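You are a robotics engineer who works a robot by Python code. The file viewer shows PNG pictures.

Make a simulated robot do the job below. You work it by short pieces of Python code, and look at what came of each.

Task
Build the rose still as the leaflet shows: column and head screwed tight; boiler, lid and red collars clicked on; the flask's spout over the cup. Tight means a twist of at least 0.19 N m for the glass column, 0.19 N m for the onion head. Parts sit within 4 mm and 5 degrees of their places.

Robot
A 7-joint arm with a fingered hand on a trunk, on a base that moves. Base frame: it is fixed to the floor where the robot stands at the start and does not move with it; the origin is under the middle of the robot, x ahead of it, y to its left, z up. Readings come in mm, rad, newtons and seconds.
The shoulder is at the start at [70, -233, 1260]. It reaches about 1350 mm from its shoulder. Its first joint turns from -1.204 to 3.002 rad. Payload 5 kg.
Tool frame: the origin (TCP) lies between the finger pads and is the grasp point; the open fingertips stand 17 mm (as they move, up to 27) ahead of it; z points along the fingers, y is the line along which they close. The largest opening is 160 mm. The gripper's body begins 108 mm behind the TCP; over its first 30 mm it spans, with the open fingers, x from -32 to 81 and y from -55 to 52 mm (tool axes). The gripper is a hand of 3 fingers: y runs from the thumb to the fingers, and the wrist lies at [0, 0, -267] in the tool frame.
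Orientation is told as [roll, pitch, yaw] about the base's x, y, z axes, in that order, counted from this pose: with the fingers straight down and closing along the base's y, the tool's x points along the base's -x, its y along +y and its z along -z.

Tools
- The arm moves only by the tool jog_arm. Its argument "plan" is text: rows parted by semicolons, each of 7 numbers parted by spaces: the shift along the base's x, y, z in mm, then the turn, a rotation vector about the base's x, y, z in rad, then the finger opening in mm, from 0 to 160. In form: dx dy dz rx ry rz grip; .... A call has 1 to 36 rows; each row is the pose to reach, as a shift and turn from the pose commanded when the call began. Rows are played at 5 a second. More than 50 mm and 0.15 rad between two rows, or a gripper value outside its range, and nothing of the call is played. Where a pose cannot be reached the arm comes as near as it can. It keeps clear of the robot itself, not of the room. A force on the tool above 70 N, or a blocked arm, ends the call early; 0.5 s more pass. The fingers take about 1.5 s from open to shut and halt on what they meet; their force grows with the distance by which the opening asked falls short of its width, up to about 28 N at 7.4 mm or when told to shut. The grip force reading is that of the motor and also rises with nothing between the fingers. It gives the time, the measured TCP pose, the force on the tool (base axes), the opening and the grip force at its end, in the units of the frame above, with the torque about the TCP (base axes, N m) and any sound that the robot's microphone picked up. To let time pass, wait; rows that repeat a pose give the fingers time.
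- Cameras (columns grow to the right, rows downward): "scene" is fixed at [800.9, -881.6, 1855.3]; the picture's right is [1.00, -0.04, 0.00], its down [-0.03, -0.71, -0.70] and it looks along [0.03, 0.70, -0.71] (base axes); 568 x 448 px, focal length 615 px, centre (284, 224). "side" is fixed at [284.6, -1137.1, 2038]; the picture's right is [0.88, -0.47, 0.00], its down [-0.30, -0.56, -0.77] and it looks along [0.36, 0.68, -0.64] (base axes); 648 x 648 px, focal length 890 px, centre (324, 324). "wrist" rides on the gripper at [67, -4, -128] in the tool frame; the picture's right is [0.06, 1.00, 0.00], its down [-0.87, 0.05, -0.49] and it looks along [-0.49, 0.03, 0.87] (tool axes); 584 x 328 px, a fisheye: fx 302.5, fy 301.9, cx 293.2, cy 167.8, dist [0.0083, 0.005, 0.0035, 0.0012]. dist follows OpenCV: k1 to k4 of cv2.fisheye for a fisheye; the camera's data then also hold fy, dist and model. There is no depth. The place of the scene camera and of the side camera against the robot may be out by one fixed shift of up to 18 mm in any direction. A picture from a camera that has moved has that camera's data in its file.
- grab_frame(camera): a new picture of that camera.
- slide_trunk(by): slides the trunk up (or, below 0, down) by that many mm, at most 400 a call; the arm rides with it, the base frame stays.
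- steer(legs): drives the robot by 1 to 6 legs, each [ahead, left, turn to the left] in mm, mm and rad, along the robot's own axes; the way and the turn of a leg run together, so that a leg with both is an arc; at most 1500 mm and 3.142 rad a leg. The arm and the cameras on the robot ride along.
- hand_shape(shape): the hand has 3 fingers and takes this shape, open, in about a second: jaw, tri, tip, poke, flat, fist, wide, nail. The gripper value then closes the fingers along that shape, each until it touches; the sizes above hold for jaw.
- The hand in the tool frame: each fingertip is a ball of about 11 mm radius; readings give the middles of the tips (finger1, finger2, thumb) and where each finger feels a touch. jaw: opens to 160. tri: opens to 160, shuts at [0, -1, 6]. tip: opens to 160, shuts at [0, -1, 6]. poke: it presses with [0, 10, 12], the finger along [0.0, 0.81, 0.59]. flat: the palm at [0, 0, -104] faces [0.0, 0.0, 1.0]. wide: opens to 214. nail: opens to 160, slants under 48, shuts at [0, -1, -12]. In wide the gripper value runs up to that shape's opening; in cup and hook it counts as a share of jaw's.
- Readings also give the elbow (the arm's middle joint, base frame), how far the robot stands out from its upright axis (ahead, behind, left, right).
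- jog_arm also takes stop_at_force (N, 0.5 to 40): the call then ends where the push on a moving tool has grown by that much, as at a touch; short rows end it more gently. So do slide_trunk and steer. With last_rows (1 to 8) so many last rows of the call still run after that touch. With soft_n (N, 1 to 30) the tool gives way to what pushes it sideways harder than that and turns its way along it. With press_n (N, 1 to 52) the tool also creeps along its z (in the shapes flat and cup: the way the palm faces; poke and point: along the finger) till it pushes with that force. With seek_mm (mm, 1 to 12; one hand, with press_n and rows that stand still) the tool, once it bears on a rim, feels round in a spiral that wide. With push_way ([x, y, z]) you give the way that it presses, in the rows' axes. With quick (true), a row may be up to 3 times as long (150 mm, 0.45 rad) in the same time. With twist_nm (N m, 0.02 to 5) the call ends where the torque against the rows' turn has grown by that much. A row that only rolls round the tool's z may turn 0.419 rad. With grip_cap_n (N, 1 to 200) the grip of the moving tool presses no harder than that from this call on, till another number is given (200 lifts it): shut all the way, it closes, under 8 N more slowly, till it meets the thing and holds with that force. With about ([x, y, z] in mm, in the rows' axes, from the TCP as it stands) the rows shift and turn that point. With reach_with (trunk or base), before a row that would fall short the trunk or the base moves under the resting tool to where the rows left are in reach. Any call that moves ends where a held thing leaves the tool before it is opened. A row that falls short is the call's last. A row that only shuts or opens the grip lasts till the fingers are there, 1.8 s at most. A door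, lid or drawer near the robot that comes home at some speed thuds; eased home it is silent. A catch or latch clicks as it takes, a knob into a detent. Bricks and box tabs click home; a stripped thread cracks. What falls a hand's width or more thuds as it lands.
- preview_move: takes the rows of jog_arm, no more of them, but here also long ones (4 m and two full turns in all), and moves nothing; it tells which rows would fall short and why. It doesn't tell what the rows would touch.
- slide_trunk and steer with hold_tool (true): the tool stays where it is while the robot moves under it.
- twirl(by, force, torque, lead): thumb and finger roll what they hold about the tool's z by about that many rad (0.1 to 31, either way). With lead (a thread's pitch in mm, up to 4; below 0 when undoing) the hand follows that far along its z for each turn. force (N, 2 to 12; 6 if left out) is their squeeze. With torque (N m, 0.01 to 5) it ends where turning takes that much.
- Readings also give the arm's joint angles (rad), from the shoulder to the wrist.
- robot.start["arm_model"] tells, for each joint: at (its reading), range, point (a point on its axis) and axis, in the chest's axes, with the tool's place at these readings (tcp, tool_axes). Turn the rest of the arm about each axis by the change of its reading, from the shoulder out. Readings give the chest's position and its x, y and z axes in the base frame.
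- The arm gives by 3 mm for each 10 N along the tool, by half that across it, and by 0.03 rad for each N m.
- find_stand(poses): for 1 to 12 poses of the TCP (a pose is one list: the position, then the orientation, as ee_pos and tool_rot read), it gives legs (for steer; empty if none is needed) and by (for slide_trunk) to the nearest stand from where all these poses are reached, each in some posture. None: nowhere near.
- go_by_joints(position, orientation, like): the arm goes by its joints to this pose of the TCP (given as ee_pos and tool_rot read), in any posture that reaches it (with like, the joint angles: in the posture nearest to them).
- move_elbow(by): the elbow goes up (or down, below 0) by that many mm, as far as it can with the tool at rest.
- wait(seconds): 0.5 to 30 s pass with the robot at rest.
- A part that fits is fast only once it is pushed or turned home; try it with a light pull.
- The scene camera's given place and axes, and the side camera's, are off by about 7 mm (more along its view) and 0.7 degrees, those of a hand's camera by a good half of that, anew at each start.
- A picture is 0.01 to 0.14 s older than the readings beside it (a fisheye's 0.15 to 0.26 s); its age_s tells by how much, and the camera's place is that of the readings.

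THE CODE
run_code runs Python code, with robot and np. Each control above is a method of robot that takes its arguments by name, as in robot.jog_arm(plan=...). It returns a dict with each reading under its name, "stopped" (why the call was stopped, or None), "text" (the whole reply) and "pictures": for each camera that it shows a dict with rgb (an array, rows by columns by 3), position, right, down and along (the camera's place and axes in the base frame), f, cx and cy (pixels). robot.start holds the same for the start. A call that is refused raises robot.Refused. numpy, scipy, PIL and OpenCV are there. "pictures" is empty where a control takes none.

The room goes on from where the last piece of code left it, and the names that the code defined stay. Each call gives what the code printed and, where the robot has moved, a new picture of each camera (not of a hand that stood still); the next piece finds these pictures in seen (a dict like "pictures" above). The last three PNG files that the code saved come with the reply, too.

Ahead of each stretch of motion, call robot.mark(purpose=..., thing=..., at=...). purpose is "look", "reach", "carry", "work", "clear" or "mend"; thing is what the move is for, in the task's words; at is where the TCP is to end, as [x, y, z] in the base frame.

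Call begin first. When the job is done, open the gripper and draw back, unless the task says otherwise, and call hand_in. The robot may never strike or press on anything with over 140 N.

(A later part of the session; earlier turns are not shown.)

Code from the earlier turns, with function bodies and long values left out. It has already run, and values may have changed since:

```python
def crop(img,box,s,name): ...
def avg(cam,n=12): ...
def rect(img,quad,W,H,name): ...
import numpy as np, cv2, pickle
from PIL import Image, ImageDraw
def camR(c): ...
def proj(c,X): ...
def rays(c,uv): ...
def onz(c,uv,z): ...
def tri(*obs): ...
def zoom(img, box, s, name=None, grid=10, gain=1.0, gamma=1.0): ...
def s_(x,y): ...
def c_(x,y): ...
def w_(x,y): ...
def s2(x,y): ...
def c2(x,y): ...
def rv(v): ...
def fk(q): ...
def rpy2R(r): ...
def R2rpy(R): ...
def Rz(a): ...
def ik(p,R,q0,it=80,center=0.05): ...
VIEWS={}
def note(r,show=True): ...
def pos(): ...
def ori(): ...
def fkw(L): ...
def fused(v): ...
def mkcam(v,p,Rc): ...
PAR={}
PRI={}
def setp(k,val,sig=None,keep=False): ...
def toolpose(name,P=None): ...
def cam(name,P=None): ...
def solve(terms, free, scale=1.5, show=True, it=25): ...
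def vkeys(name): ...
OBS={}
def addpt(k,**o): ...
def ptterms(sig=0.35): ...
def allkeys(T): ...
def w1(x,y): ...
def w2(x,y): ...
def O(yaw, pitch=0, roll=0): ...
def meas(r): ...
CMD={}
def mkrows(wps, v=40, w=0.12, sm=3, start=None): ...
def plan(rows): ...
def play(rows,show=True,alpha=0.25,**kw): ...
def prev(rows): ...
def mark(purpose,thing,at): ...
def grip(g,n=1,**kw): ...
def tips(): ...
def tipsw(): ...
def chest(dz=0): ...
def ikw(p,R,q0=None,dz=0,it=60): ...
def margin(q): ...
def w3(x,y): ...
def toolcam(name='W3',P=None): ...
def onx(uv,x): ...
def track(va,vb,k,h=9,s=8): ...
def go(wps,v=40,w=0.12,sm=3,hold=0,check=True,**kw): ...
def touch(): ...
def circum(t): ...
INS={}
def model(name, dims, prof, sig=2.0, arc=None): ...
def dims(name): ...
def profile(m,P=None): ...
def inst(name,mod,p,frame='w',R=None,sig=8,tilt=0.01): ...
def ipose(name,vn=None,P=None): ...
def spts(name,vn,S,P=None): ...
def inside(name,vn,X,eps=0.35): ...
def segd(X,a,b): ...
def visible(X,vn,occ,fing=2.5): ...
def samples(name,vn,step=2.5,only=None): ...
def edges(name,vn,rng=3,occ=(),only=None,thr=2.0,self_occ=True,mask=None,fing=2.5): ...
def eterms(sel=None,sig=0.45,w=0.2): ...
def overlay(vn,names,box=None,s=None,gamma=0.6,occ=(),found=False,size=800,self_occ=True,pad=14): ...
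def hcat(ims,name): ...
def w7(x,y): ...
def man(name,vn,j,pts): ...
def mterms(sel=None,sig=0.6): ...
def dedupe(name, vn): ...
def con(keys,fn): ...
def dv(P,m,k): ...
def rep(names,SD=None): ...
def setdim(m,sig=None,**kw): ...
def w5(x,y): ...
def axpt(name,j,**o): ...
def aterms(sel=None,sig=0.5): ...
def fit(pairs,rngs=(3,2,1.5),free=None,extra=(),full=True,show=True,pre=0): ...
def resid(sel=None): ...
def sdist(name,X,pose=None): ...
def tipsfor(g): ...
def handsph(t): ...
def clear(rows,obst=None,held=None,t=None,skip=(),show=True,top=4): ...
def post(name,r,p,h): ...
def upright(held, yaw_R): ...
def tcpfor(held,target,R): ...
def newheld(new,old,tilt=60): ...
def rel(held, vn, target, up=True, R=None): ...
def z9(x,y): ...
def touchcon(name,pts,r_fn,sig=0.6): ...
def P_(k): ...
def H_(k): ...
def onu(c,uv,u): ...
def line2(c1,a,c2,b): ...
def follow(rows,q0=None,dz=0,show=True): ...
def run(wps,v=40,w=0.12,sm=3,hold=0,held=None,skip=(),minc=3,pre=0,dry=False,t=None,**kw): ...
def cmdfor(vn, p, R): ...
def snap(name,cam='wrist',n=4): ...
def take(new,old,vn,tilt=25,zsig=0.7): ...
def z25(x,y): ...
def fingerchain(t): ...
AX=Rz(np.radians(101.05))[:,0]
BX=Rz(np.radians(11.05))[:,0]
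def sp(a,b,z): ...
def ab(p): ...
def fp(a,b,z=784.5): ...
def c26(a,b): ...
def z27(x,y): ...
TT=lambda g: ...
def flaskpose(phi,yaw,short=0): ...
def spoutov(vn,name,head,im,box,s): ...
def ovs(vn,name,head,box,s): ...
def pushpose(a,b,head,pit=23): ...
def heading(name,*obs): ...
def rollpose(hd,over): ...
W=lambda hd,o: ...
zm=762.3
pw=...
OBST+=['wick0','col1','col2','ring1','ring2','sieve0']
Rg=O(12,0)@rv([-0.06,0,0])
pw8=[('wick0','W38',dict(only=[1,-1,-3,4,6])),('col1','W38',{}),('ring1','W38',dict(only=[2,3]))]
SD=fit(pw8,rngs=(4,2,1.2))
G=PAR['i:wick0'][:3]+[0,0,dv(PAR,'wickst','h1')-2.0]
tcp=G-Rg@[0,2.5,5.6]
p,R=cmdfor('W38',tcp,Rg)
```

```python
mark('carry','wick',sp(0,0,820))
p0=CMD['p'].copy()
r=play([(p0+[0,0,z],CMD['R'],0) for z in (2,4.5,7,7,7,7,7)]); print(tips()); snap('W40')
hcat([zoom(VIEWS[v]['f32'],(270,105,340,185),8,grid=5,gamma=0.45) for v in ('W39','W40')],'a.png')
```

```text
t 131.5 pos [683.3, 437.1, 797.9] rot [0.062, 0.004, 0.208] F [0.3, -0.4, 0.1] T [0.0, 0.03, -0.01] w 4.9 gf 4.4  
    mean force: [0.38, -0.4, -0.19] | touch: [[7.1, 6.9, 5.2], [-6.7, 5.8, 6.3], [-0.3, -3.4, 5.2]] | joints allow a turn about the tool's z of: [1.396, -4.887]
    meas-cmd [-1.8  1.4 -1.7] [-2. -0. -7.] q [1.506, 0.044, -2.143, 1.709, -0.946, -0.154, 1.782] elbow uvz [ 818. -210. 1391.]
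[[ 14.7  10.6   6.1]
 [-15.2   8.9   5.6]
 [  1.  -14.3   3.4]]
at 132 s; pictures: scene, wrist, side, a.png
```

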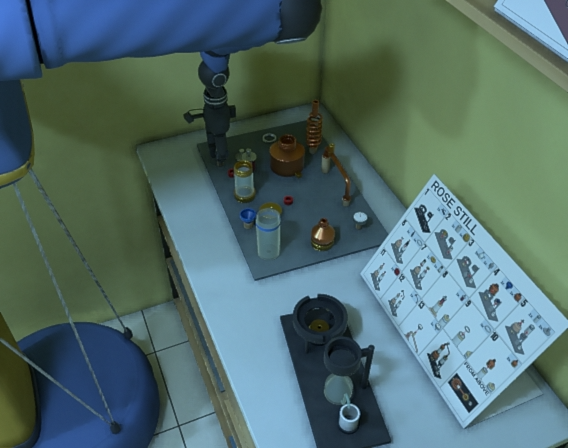

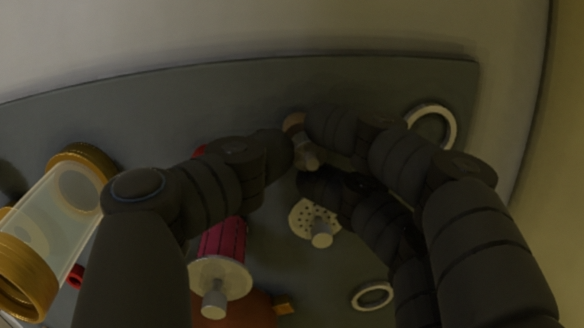

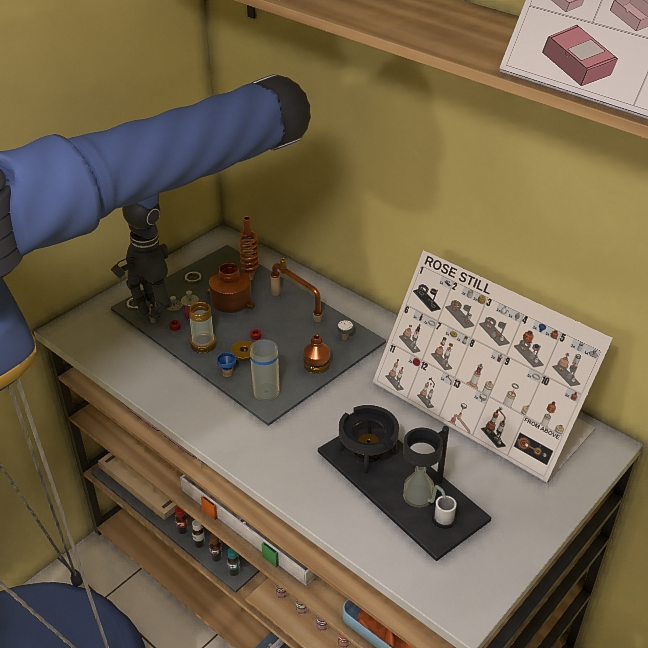

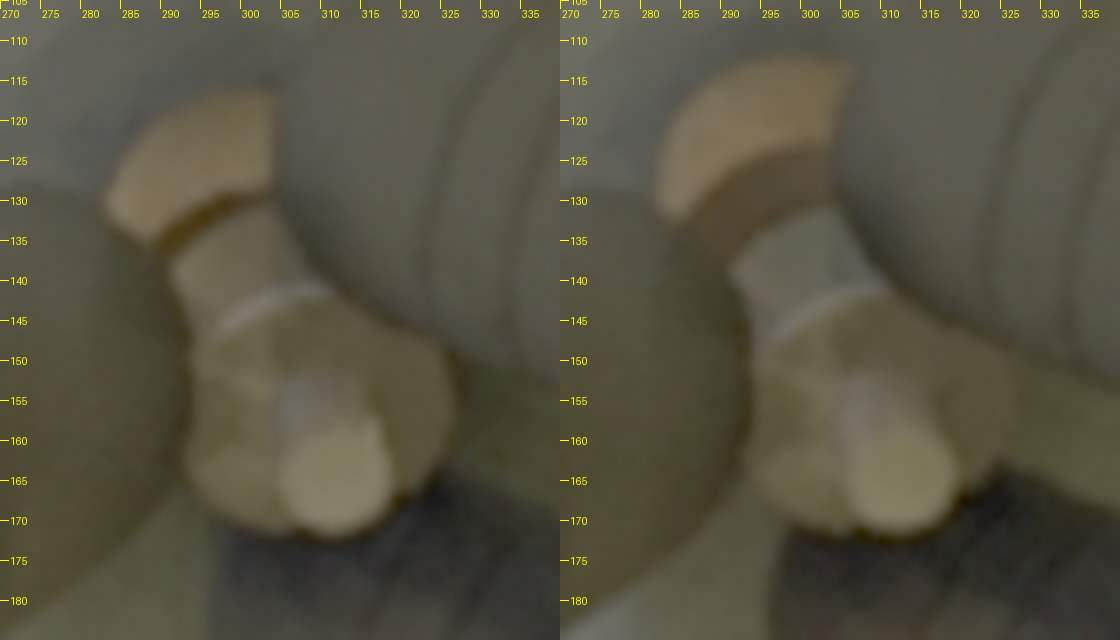

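```python
# wick frame: origin at the collar's underside
model('wick',dict(rs=3.1,L=13,r=8,hc=11,rt=3,ht=8),'[(0,-L),(rs,-L),(rs,0),(r,0),(r,hc),(rt,hc),(rt,hc+ht),(0,hc+ht)]',sig=0.3)
fit([('col1','W40',{}),('sieve0','W40',dict(only=[1,2,4])),('ring1','W40',dict(only=[2,3]))],rngs=(3,1.5),full=False,free=['v:W40'])
p,R=toolpose('W39'); inst('wickH','wick',R.T@(PAR['i:wick0'][:3]+[0,0,15.5]-p),frame='t',R=R.T,sig=[2,2,0.6],tilt=100); OBST.remove('wick0')
def z40(x,y): return (270+(x-560)/8,105+y/8)
axpt('wickH',6,W40=z40(899,480)); man('wickH','W40',4,[z40(800,306),z40(860,292),z40(1012,400),z40(775,490),z40(830,532)]); man('wickH','W40',3,[z40(745,248),z40(790,216),z40(825,207)])
man('wickH','W40',6,[z40(843,480),z40(956,480),z40(899,535),z40(899,428)])
SD=fit([('wickH','W40',dict(only=[3,4,6],fing=-3))],pre=3,rngs=(1.2,),full=False,free=['i:wickH']); rep(['wickH'],SD)
for v in ('W39','W40'):
    q,Rq=ipose('wickH',v); print(v,Rq[:,2]*57.3,'stem tip',q-Rq[:,2]*13-PAR['i:wick0'][:3])
a=PAR['i:wickH']; Rh=INS['wickH']['R']@rv([a[3]/1000,a[4]/1000,0]); print('collar top in tool',a[:3]+Rh[:,2]*11,'stem',a[:3]-Rh[:,2]*13)
overlay('W40',['wickH'],box=(270,105,340,185),s=8,gamma=0.45,self_occ=False).save('a.png')
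Rp=upright('wickH',O(11,0)); print(R2rpy(Rp)*57.3)
B=PAR['i:burner'][:3]+[0,0,dv(PAR,'burner','h')]
for dz in (18,15,13,11): print(dz,clear([(tcpfor('wickH',B+[0,0,dz],Rp),Rp,0)],t=tips(),show=False,obst=['tripod','holder'])[:1],clear([(tcpfor('wickH',B+[0,0,dz],O(11,0,3.4)),O(11,0,3.4),0)],t=tips(),show=False,obst=['tripod','holder'])[:1])
```

```text
rms 0.42 n 114 it 1
rms 0.94 n 58 it 3
wickH [  0.4   2.6  13.1 -69.7   3. ] [ 0.3  0.2  0.5 14.4 15. ] {'rs': 3.1, 'L': 13.0, 'r': 8.0, 'hc': 11.0, 'rt': 3.0, 'ht': 8.0}
W39 [ 0.2  4.  57.2] stem tip [-0.4 -0.1  3. ]
W40 [ 0.1  4.  57.2] stem tip [-0.7  0.3 10.5]
collar top in tool [0.3 4.  2.2] stem [ 0.5  0.9 26. ]
[ 7.4 -0.7 11. ]
18 [('tripod', (-3.0, 'thc', 0))] [('tripod', (-1.0, 'thc', 0))]
15 [('tripod', (-4.5, 'thc', 0))] [('tripod', (-2.7, 'thc', 0))]
13 [('tripod', (-5.8, 'thc', 0))] [('tripod', (-3.4, 'thc', 0))]
11 [('tripod', (-7.2, 'thc', 0))] [('tripod', (-4.8, 'thc', 0))]
at 132 s; pictures: a.png
```

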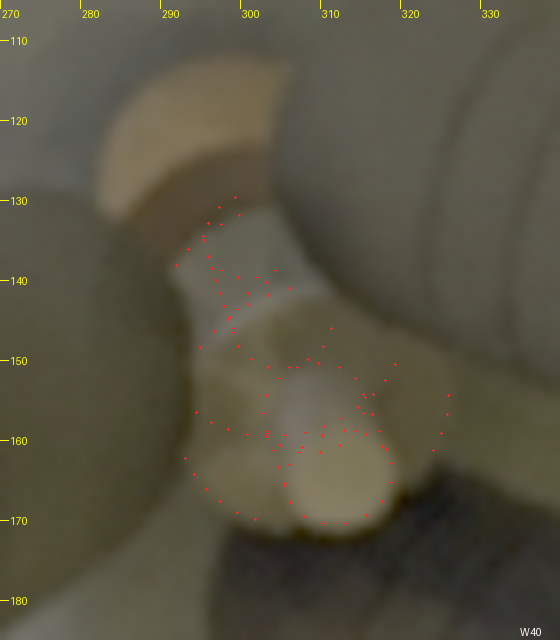

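```python
def stem(h='wickH',L=13):
    a=PAR['i:'+h]; return a[:3]-(INS[h]['R']@rv([a[3]/1000,a[4]/1000,0]))[:,2]*L
for ro in (-2,0,2,4):
    R=O(11,0,ro); print(ro,clear([(B+[0,0,1]-R@stem(),R,0)],t=tips(),show=False,obst=['tripod'])[:1])
Rp=O(11,0,2); pp=B-Rp@stem(); p0=CMD['p'].copy()
w=[(p0+[0,0,20],None,None,8),(p0+[0,-5,110],None,None,28),([730,330,930],None,None,40),([860,20,930],Rp,None,45),(pp+[0,10,85],Rp,None,42),(pp+[0,0,16],Rp,None,18)]
run(w,hold=4,held='wickH',minc=-3); snap('W41'); print(tips())
SD=fit([('tripod','W41',dict(thr=1.2,only=[2,3,5])),('holder','W41',dict(thr=1.2)),('cup','W41',dict(occ=['holder'])),('burner','W41',dict(only=[3,4],occ=['tripod','wickH'],fing=0))],rngs=(3,2,1.5)); rep(['burner','tripod'],SD); print(PAR['v:W41'])
hcat([overlay('W41',['wickH','burner','tripod'],box=(230,60,380,220),s=6,gamma=0.45),zoom(VIEWS['W41']['f32'],(270,105,340,185),8,grid=5,gamma=0.45)],'a.png')
```

```text
-2 [('tripod', (-5.6, 'f2c', 0))]
0 [('tripod', (-4.4, 'f2c', 0))]
2 [('tripod', (-3.2, 'f2c', 0))]
4 [('tripod', (-2.6, 'thc', 0))]
clear: [('tripod', (5.4, 'f2c', 25)), ('floor*', (10.4, 'held', 0)), ('burner*', (15.8, 'held', 29)), ('o_jar*', (16.1, 'held', 14))]
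joint margin (0.28, 5, 19) err 0.0 q [ 1.3  1.2 -1.8  1.9 -1.1 -0.2  0.8] shelf (65, 7)
t 137.6 pos [909.0, -143.3, 831.5] rot [0.033, -0.004, 0.184] F [0.7, 0.0, 0.0] T [0.03, 0.01, 0.01] w 3.9 gf 3.9  
    mean force: [0.22, 0.29, -0.04] | touch: [[6.8, 6.9, 6.3], [-8.2, 5.9, 6.2], [0.2, -4.0, 5.0]] | joints allow a turn about the tool's z of: [2.094, -3.84]
    meas-cmd [-2.8  0.7 -2.4] [-1. -4. -8.] q [1.546, 1.119, -2.121, 1.878, -0.998, -0.162, 0.88] elbow uvz [ 531. -707. 1419.]
[[ 14.7  10.6   6.1]
 [-15.2   8.9   5.6]
 [  1.  -14.3   3.4]]
rms 0.87 n 14646 it 3
burner [ 910.9 -142.1  764.    -6.2  -30.2] [ 0.5  0.5  0.5 14.3 13.5] {'rb': 23.7, 'r': 24.0, 'h1': 13.9, 'rt': 20.0, 'h': 28.3, 'rh': 4.0}
tripod [ 909.8 -141.1  833.4   -0.     0. ] [0.3 0.3 0.4 0.  0. ] {'r': 56.7, 'ri': 48.4, 'rl': 32.0, 'h': 17.9, 'd': 12.8}
[ 0.6  0.7  0.2  0.3 -0.7 -0.1]
at 138 s; pictures: scene, wrist, side, a.png
```

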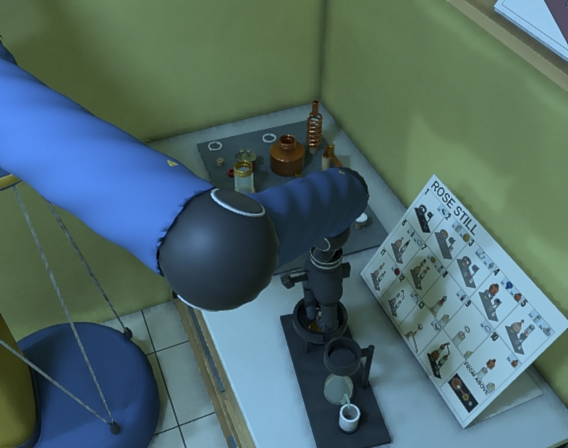

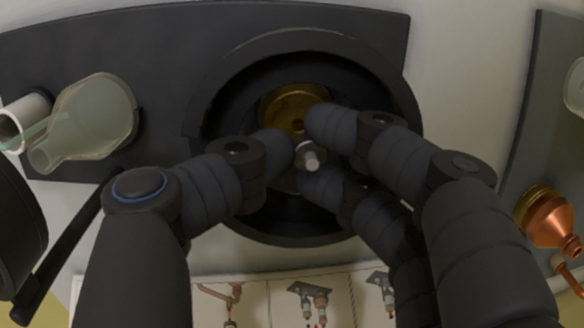

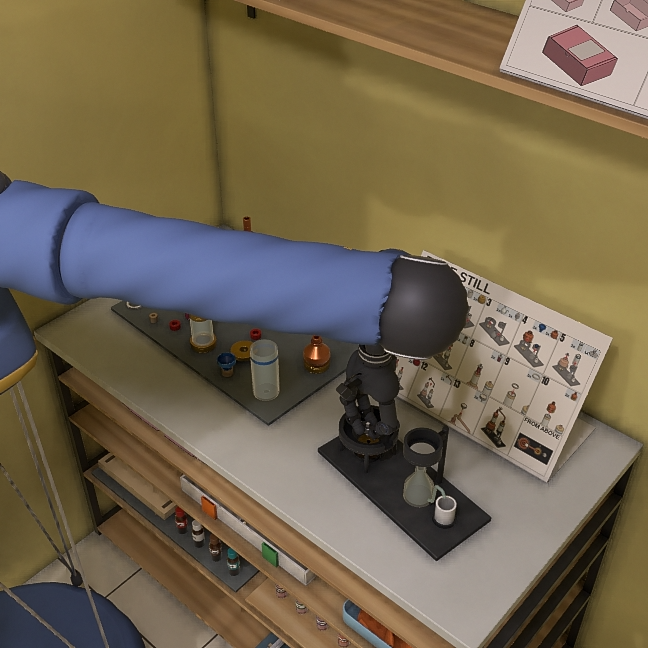

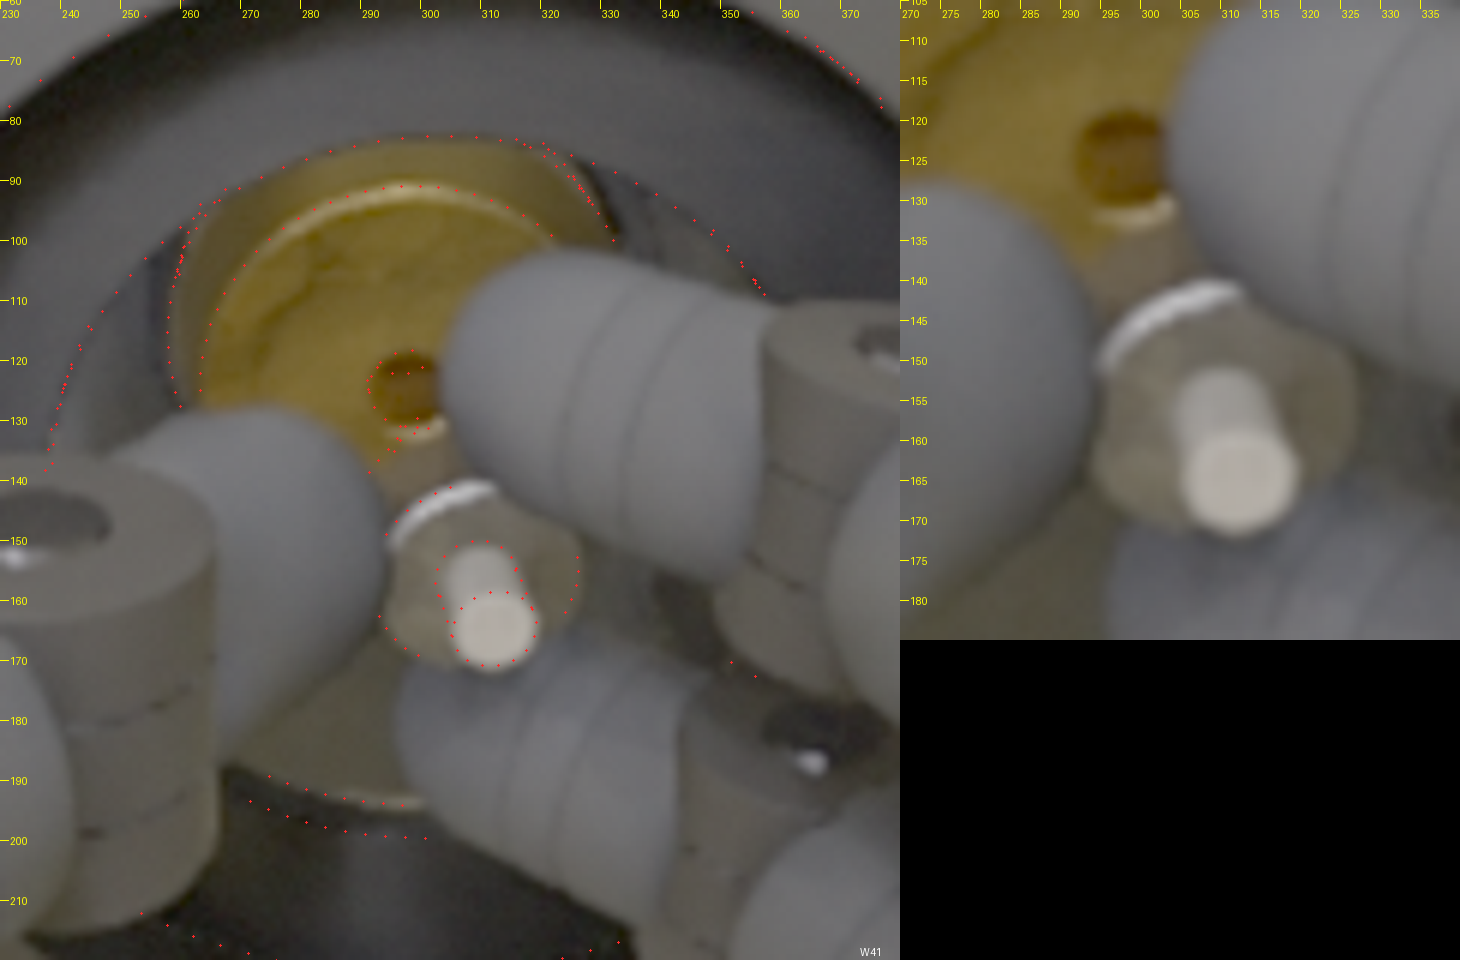

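```python
Hh=onz(cam('W41'),(298.3,125.3),792.3); tp,tR=toolpose('W41'); s=tp+tR@stem(L=12); print(Hh,s,Hh-s)
d=Hh-s; Rn=rv(0.012*Rz(np.radians(11))[:,0])@CMD['R']; p0=CMD['p']+[d[0],d[1],0]+(CMD['R']-Rn)@stem(L=12)
rows=[(p0+[0,0,-z],Rn,0) for z in (1.5,4,6.5,8.5,10,11.5,13,14.5,16,17.5,19,20.5)]
m0=pos(); r=play(rows,stop_at_force=2); print(pos()-m0,tips())
r=note(robot.wait(seconds=0.5)); snap('W42')
SD=fit([('tripod','W42',dict(thr=1.2,only=[2,3,5])),('holder','W42',dict(thr=1.2)),('cup','W42',dict(occ=['holder'])),('burner','W42',dict(only=[3],occ=['tripod','wickH'],fing=0))],rngs=(3,2,1.5),full=False,free=['v:W42'])
tp,tR=toolpose('W42'); print('tcp',tp,'stem-hole',tp+tR@stem(L=12)-Hh)
hcat([overlay('W42',['wickH','burner','tripod'],box=(230,60,380,220),s=5,gamma=0.45),zoom(VIEWS['W42']['f32'],(270,105,340,185),8,grid=5,gamma=0.45)],'a.png')
```

```text
[ 910.3 -141.9  792.3] [ 910.1 -140.7  806.3] [  0.2  -1.2 -14. ]
t 139.5 pos [910.7, -146.3, 823.1] rot [0.043, -0.004, 0.183] F [-1.0, 0.7, 0.7] T [-0.01, 0.01, 0.03] w 3.9 gf 5.0 STOP: stopped in row 7: the force on the tool changed by as much as was asked; the commanded pose now lies on the row's line, as far along as the tool got
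    touch: [[6.9, 6.6, 6.4], [-8.0, 7.3, 6.6], [-1.0, -11.2, 4.4]] | joints allow a turn about the tool's z of: [2.094, -3.84] | stopped in row 7: the force on the tool changed by as much as was asked; the commanded pose now lies on the row's line, as far along as the tool got
    meas-cmd [-1.4 -0.8  9.8] [-3. -5. -9.] q [1.529, 1.121, -2.117, 1.864, -0.977, -0.161, 0.862] elbow uvz [ 527. -708. 1417.]
[ 1.7 -3.  -8.4] [[ 14.7  10.6   6.1]
 [-15.1   9.8   6.4]
 [ -0.2 -12.8   4.1]]
t 140.0 pos [910.7, -146.3, 823.1] rot [0.043, -0.004, 0.185] F [0.0, 1.5, 0.7] T [-0.01, 0.0, 0.02] w 3.9 gf 4.2  
    mean force: [-0.45, 0.9, 0.76] | touch: [[6.8, 7.2, 5.2], [-8.0, 6.9, 5.9], [-0.6, -10.0, 4.1]]
rms 1.02 n 311 it 3
tcp [ 911.3 -144.8  822.2] stem-hole [ 0.5 -0.7  4.6]
at 140 s; pictures: scene, wrist, side, a.png
```

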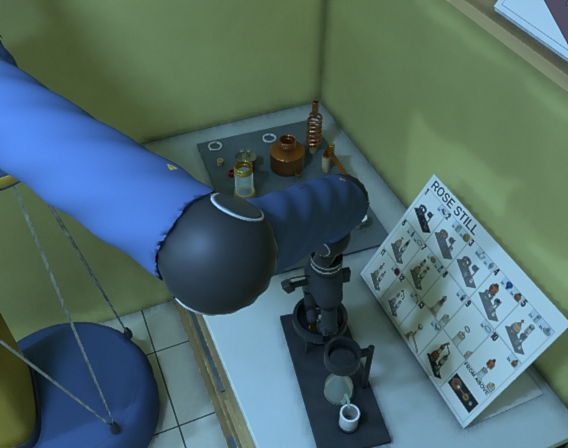

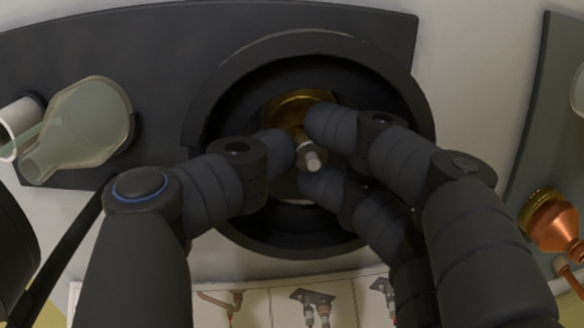

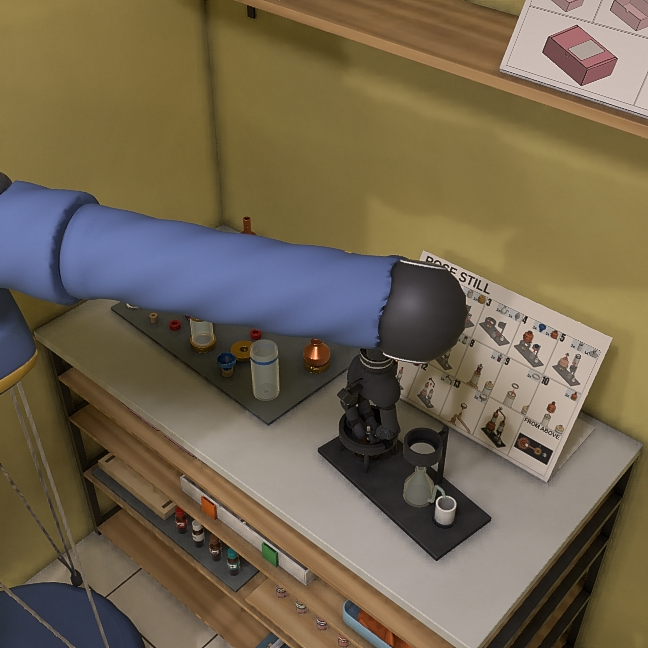

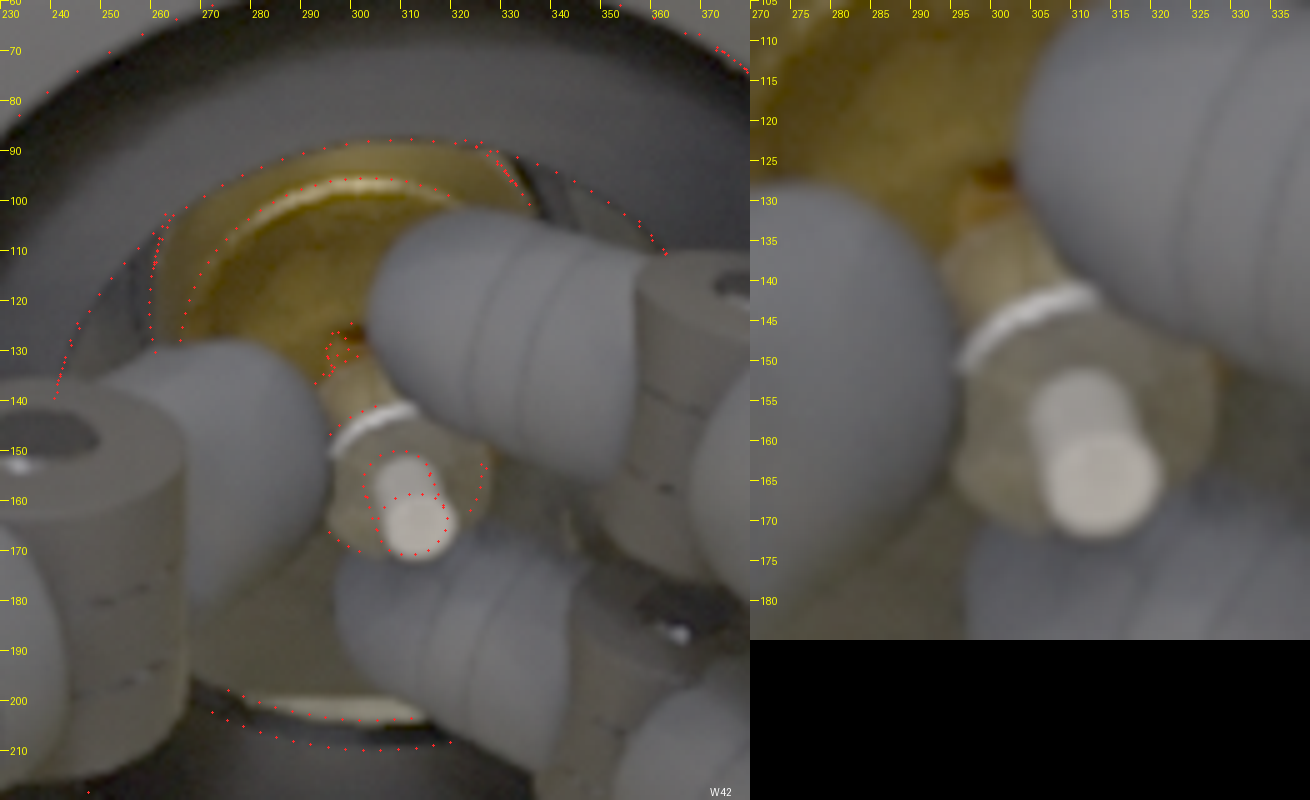

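```python
snap('W42',n=24); fit([('tripod','W42',dict(thr=1.2,only=[2,3,5])),('holder','W42',dict(thr=1.2)),('cup','W42',dict(occ=['holder'])),('burner','W42',dict(only=[3],occ=['tripod','wickH'],fing=0))],rngs=(2,1.5),full=False,free=['v:W42'])
def enh(vn,box,s):
    a=VIEWS[vn]['f32'][box[1]:box[3],box[0]:box[2]].copy(); lo=a.min((0,1)); hi=np.percentile(a,97,axis=(0,1)); b=VIEWS[vn]['f32'].copy(); b=np.clip((b-lo)/(hi-lo),0,1)*255; return zoom(b,box,s,grid=2,gamma=0.8)
box=(286,114,312,140); ims=[]
for vn in ('W41','W42'):
    im=enh(vn,box,28); d=ImageDraw.Draw(im); th=np.linspace(0,6.283,40); cir=np.c_[np.cos(th),np.sin(th),0*th]
    for u in (proj(cam(vn),Hh+4*cir)-box[:2])*28: d.ellipse([u[0]-2,u[1]-2,u[0]+2,u[1]+2],fill=(0,255,0))
    for u in (proj(cam(vn),spts('wickH',vn,np.c_[np.ones(40),0*th,th]))-box[:2])*28: d.ellipse([u[0]-2,u[1]-2,u[0]+2,u[1]+2],fill=(255,0,0))
    ims.append(im)
hcat(ims,'a.png')
```

```text
rms 0.99 n 308 it 2
at 140 s; pictures: a.png
```

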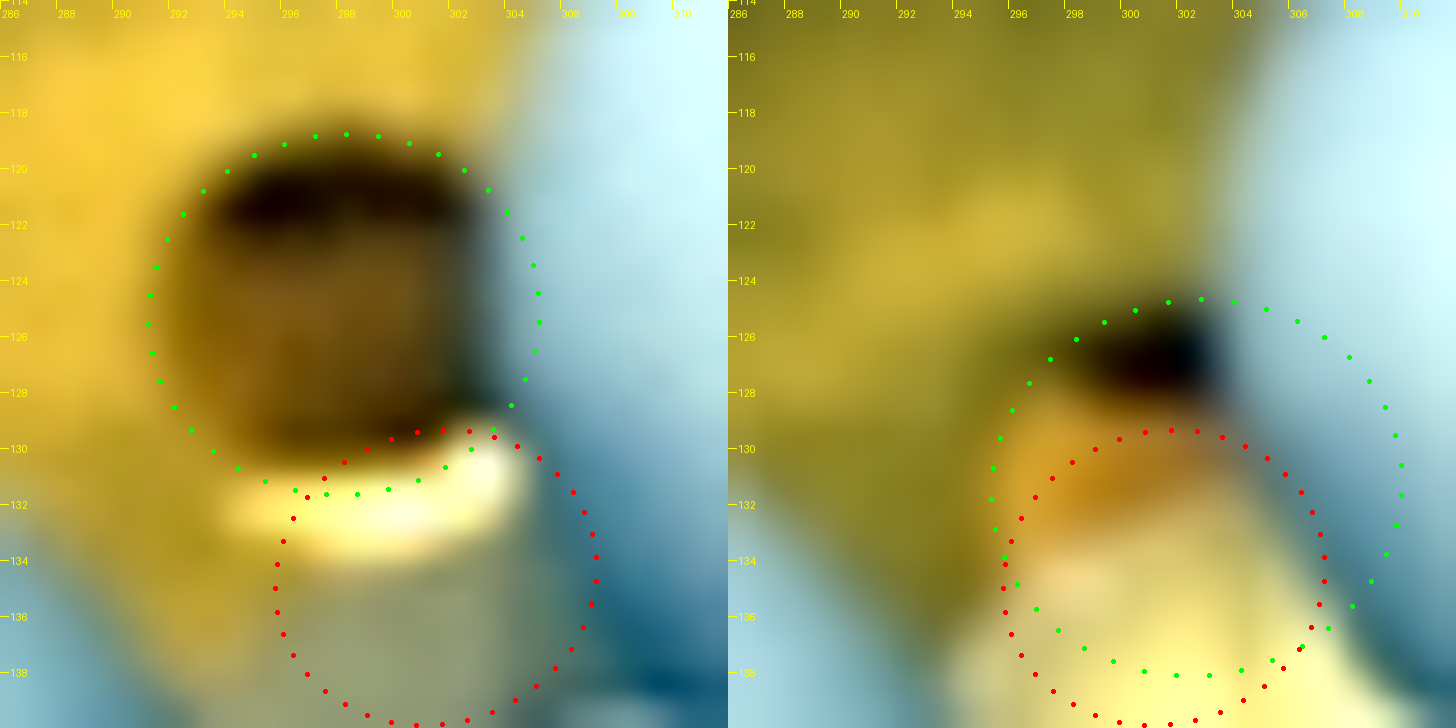

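```python
setdim('wick',L=8)
tp,tR=toolpose('W42'); s=tp+tR@(stem(L=8)+[-0.2,0,0]); d=Hh-s; print(d)
r=play([(CMD['p']+[d[0],d[1]+0.3,0.2],CMD['R'],0)]*4,grip_cap_n=3); snap('W43',n=16); print(tips())
def wickstate(vn):
    fit([('tripod',vn,dict(thr=1.2,only=[2,3,5])),('holder',vn,dict(thr=1.2)),('cup',vn,dict(occ=['holder'])),('burner',vn,dict(only=[3],occ=['tripod','wickH'],fing=0))],rngs=(3,2,1.5),full=False,free=['v:'+vn],show=False)
    # shift of the wick's tip against W41
    A=VIEWS['W41']['f32'].mean(2); Bm=VIEWS[vn]['f32'].mean(2); out=[]
    for (x0,y0,x1,y1) in ((301,148,323,175),(294,137,314,152)):
        t=A[y0:y1,x0:x1].astype(np.float32); w=Bm[y0-4:y1+4,x0-4:x1+4].astype(np.float32); m=cv2.resize(cv2.matchTemplate(w,t,cv2.TM_CCOEFF_NORMED),None,fx=20,fy=20,interpolation=cv2.INTER_CUBIC); l=cv2.minMaxLoc(m)[3]; out.append((np.array(l)+.5)/20-4.5)
    tp,tR=toolpose(vn); print(vn,'px shift tip, collar',out,'hole-stem',Hh-(tp+tR@(stem(L=8)+[-0.2,0,0])),'in tool',tR.T@(Hh-(tp+tR@(stem(L=8)+[-0.2,0,0]))))
wickstate('W42'); wickstate('W43')
im=overlay('W43',['wickH','burner','tripod'],box=(255,85,345,185),s=7,gamma=0.45); im.save('a.png')
```

```text
[-0.6  0.3 -8.6]
t 140.9 pos [909.4, -144.7, 823.9] rot [0.043, -0.002, 0.183] F [0.2, 0.1, 0.9] T [-0.02, -0.01, 0.0] w 2.6 gf 3.2  
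    mean force: [-0.01, 0.41, 0.22] | touch: [[6.7, 6.4, 6.1], [-7.9, 7.5, 6.0], [0.5, -7.1, 5.1]] | joints allow a turn about the tool's z of: [2.094, -3.84]
    meas-cmd [-0.7  1.   0.6] [-0.  2.  0.] q [1.529, 1.121, -2.117, 1.868, -0.977, -0.162, 0.864] elbow uvz [ 527. -708. 1417.]
[[ 14.2  11.    6.7]
 [-15.1   9.8   6.4]
 [  0.2 -12.8   4. ]]
W42 px shift tip, collar [array([1.5, 0.4]), array([0.8, 0.4])] hole-stem [-0.6  0.3 -8.6] in tool [0.6 0.1 8.6]
W43 px shift tip, collar [array([ 1.1, -0.5]), array([ 0.6, -0.3])] hole-stem [ 0.2 -0.2 -9. ] in tool [-0.1 -0.6  9. ]
at 141 s; pictures: scene, wrist, side, a.png
```

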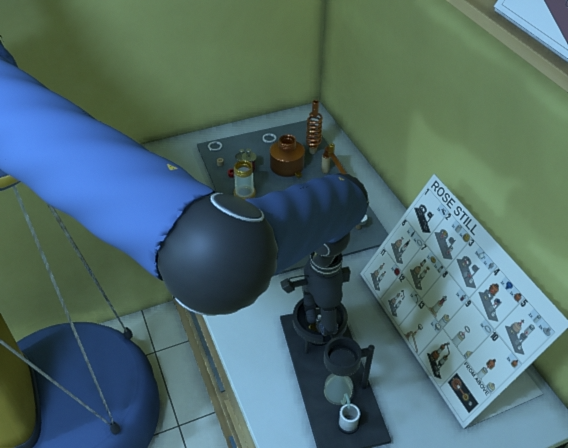

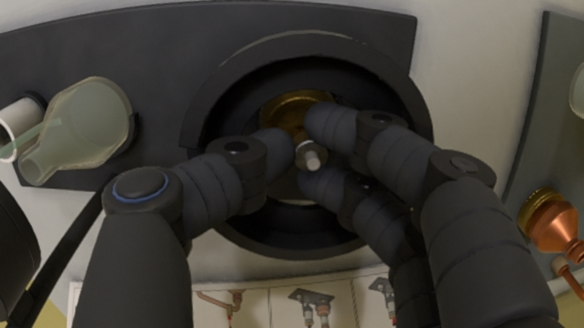

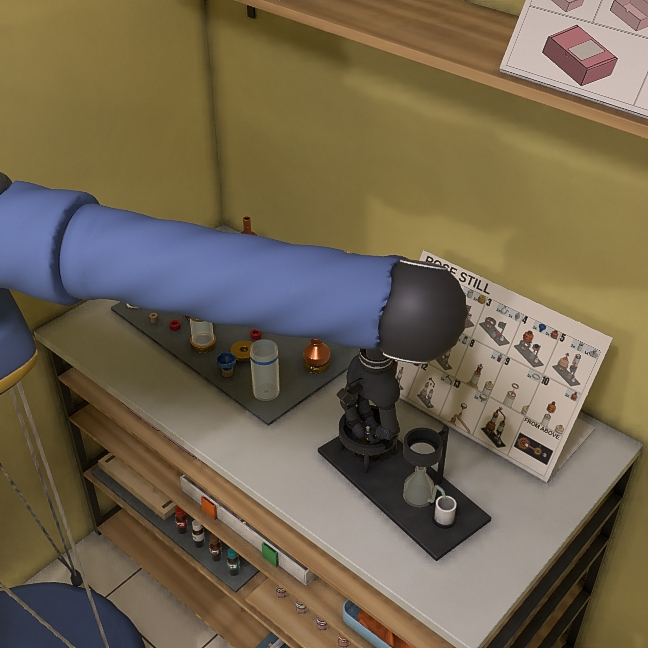

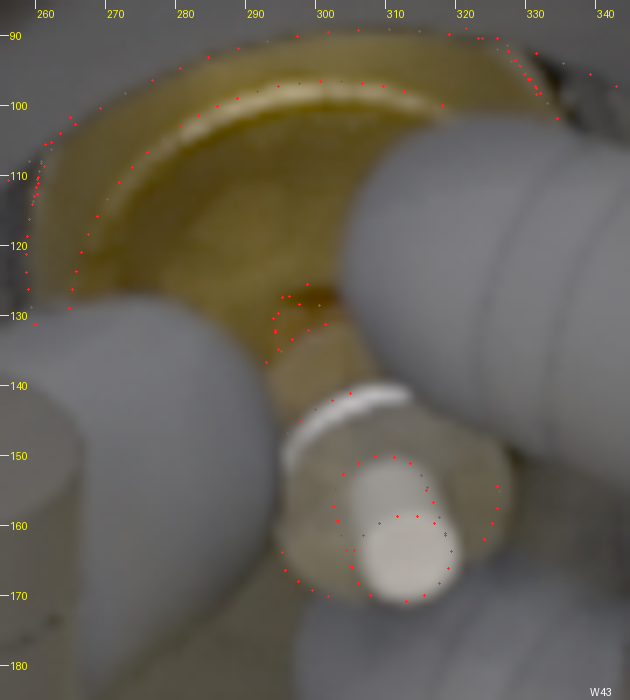

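```python
newheld('wickH2','wickH',tilt=60); PRI['i:wickH2'][1][2]=0.5; PRI['d:wick'][1][:]=[.1,.1,.5,.5,.3,.5]
def z43(x,y): return (255+x/7,85+y/7)
box=(288,126,334,176); im=enh('W43',box,18); im.save('b.png')
axpt('wickH2',6,W43=z43(411,556)); man('wickH2','W43',6,[z43(363,556),z43(459,556),z43(411,602)])
man('wickH2','W43',4,[z43(514,490),z43(500,545),z43(277,530),z43(300,570),z43(340,592),z43(300,438),z43(345,403),z43(390,393)]); man('wickH2','W43',5,[z43(350,495),z43(392,457),z43(432,480)])
man('wickH2','W43',3,[z43(280,362),z43(305,338),z43(345,322)])
SD=fit([('wickH2','W43',dict(only=[4,6],fing=-4))],pre=3,rngs=(1.2,),full=False,free=['i:wickH2','d:wick']); rep(['wickH','wickH2'],SD)
tp,tR=toolpose('W43'); print(stem('wickH',8),stem('wickH2',8),'hole-stem in tool',tR.T@(Hh-(tp+tR@stem('wickH2',8))),Hh-(tp+tR@stem('wickH2',8)))
overlay('W43',['wickH2'],box=box,s=14,gamma=0.45,self_occ=False).save('a.png')
```

```text
rms 0.8 n 60 it 3
wickH [  0.1   2.6  13.5 -65.5   2.3]  {'rs': 3.1, 'L': 8.0, 'r': 8.0, 'hc': 11.3, 'rt': 3.0, 'ht': 7.7}
wickH2 [  0.3   3.8  13.5 -38.2  10. ] [ 0.3  0.2  0.5 16.5 21.6] {'rs': 3.1, 'L': 8.0, 'r': 8.0, 'hc': 11.3, 'rt': 3.0, 'ht': 7.7}
[ 0.2  1.6 21.4] [ 0.4  3.  21.4] hole-stem in tool [-0.6 -1.9  9. ] [ 0.9 -1.4 -9.1]
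at 141 s; pictures: b.png, a.png
```

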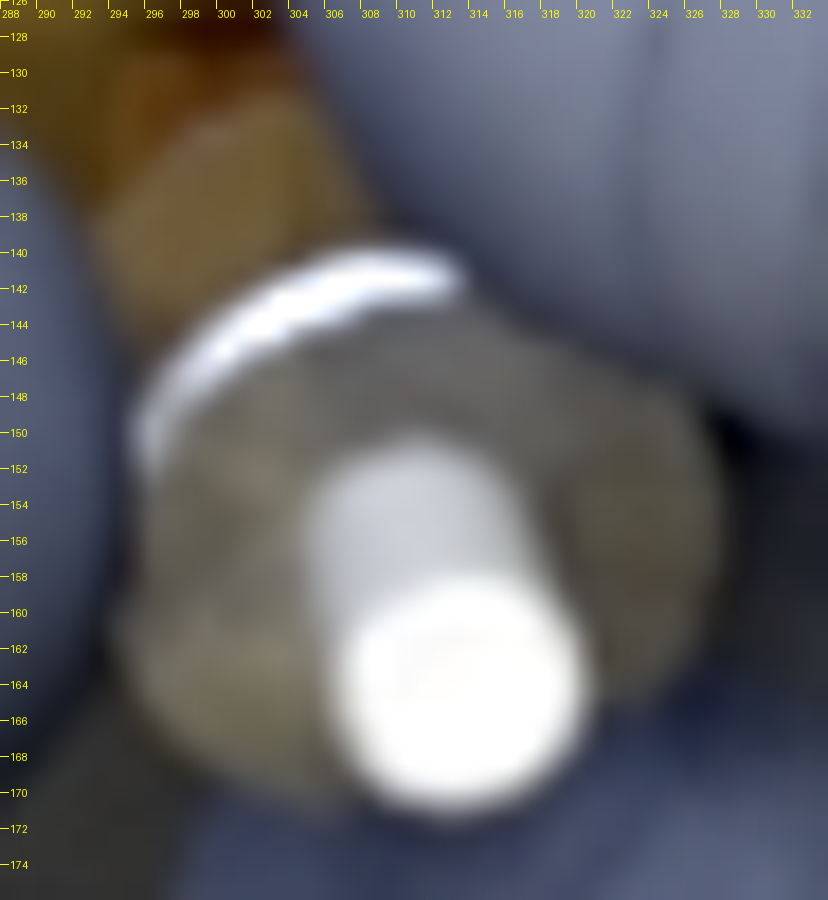

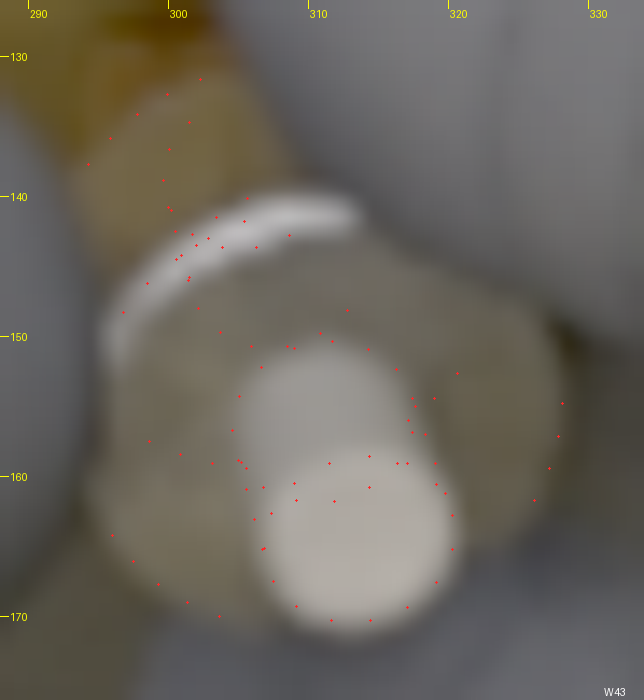

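```python
Rn=rv(-0.02*BX)@CMD['R']; p0=CMD['p']+0.45*BX-1.0*AX+[0,0,0.5]+(CMD['R']-Rn)@stem('wickH2',8)
r=play([(p0,Rn,0)]*4); snap('W44',n=12); wickstate('W44'); tp,tR=toolpose('W44'); print('new',(Hh-(tp+tR@stem('wickH2',8)))@np.array([AX,BX,[0,0,1]]).T)
```

```text
t 141.8 pos [911.7, -145.9, 823.2] rot [0.029, 0.0, 0.185] F [-0.5, 0.9, 0.4] T [0.01, 0.01, -0.01] w 3.0 gf 3.3  
    mean force: [-0.19, 0.65, 0.11] | touch: [[7.1, 6.8, 6.0], [-8.6, 7.1, 5.4], [0.1, -9.1, 4.3]] | joints allow a turn about the tool's z of: [2.094, -3.84]
    meas-cmd [ 1.1  0.2 -0.7] [5. 5. 2.] q [1.531, 1.115, -2.117, 1.864, -0.991, -0.164, 0.871] elbow uvz [ 533. -705. 1418.]
W44 px shift tip, collar [array([ 0.6, -0.5]), array([ 0.4, -0.3])] hole-stem [-0.4  0.8 -9.6] in tool [0.2 0.6 9.7]
new [-0.5  0.2 -9.7]
at 142 s; pictures: scene, wrist, side
```

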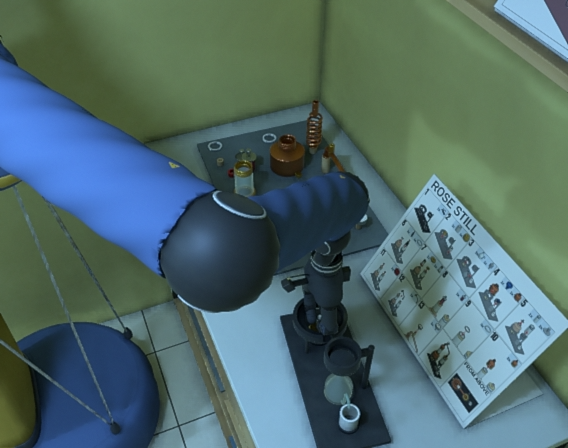

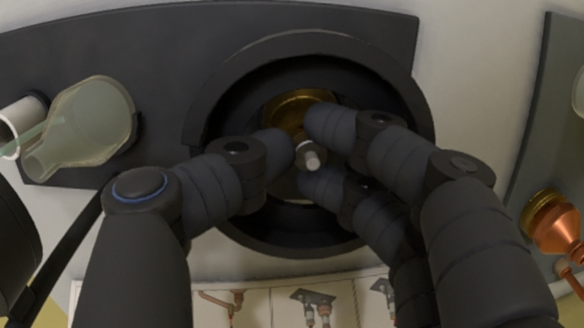

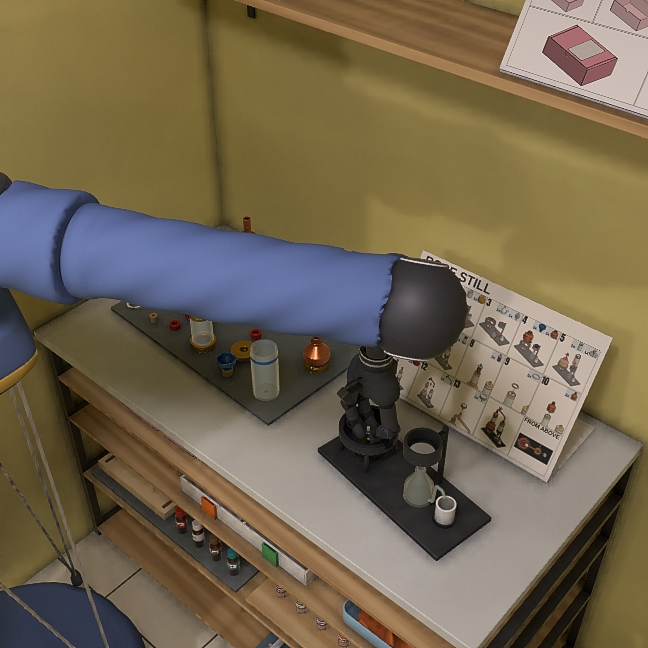

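```python
mark('clear','wick',pos())
r=grip(0,3,grip_cap_n=1.5); print(tips())
r=grip(3.5,4); print(tips()); snap('W45',n=8)
hcat([zoom(VIEWS[v]['f32'],(270,105,340,185),7,grid=5,gamma=0.45) for v in ('W44','W45')],'a.png')
```

```text
t 142.5 pos [911.6, -145.8, 823.4] rot [0.029, 0.0, 0.185] F [0.2, 1.5, 0.8] T [0.01, 0.02, 0.01] w 2.4 gf 1.5  
    mean force: [-0.4, 0.62, 0.1] | touch: [[7.0, 6.7, 5.9], [-8.1, 7.6, 5.8], [0.4, -12.4, 5.7]] | joints allow a turn about the tool's z of: [2.094, -3.84]
    meas-cmd [ 1.   0.3 -0.5] [5. 5. 2.] q [1.531, 1.115, -2.117, 1.864, -0.991, -0.164, 0.871] elbow uvz [ 533. -705. 1418.]
[[ 14.9  11.1   6.1]
 [-15.1   9.8   6.4]
 [ -0.1 -13.3   4.5]]
t 143.5 pos [911.7, -146.0, 823.3] rot [0.029, 0.0, 0.185] F [0.0, -0.1, 0.9] T [-0.02, 0.02, 0.0] w 2.4 gf 0.0  
    mean force: [-0.28, 0.52, 0.48] | touch: [[6.7, 9.2, 5.4], [-8.1, 9.2, 6.1], [0.0, -24.8, 2.8]] | joints allow a turn about the tool's z of: [2.094, -3.84]
    meas-cmd [ 1.1  0.1 -0.6] [5. 5. 2.] q [1.531, 1.115, -2.117, 1.864, -0.991, -0.164, 0.871] elbow uvz [ 533. -705. 1418.]
[[ 14.9  13.3   6.9]
 [-14.8  13.3   6.4]
 [  0.4 -13.    5.7]]
at 144 s; pictures: scene, wrist, side, a.png
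```

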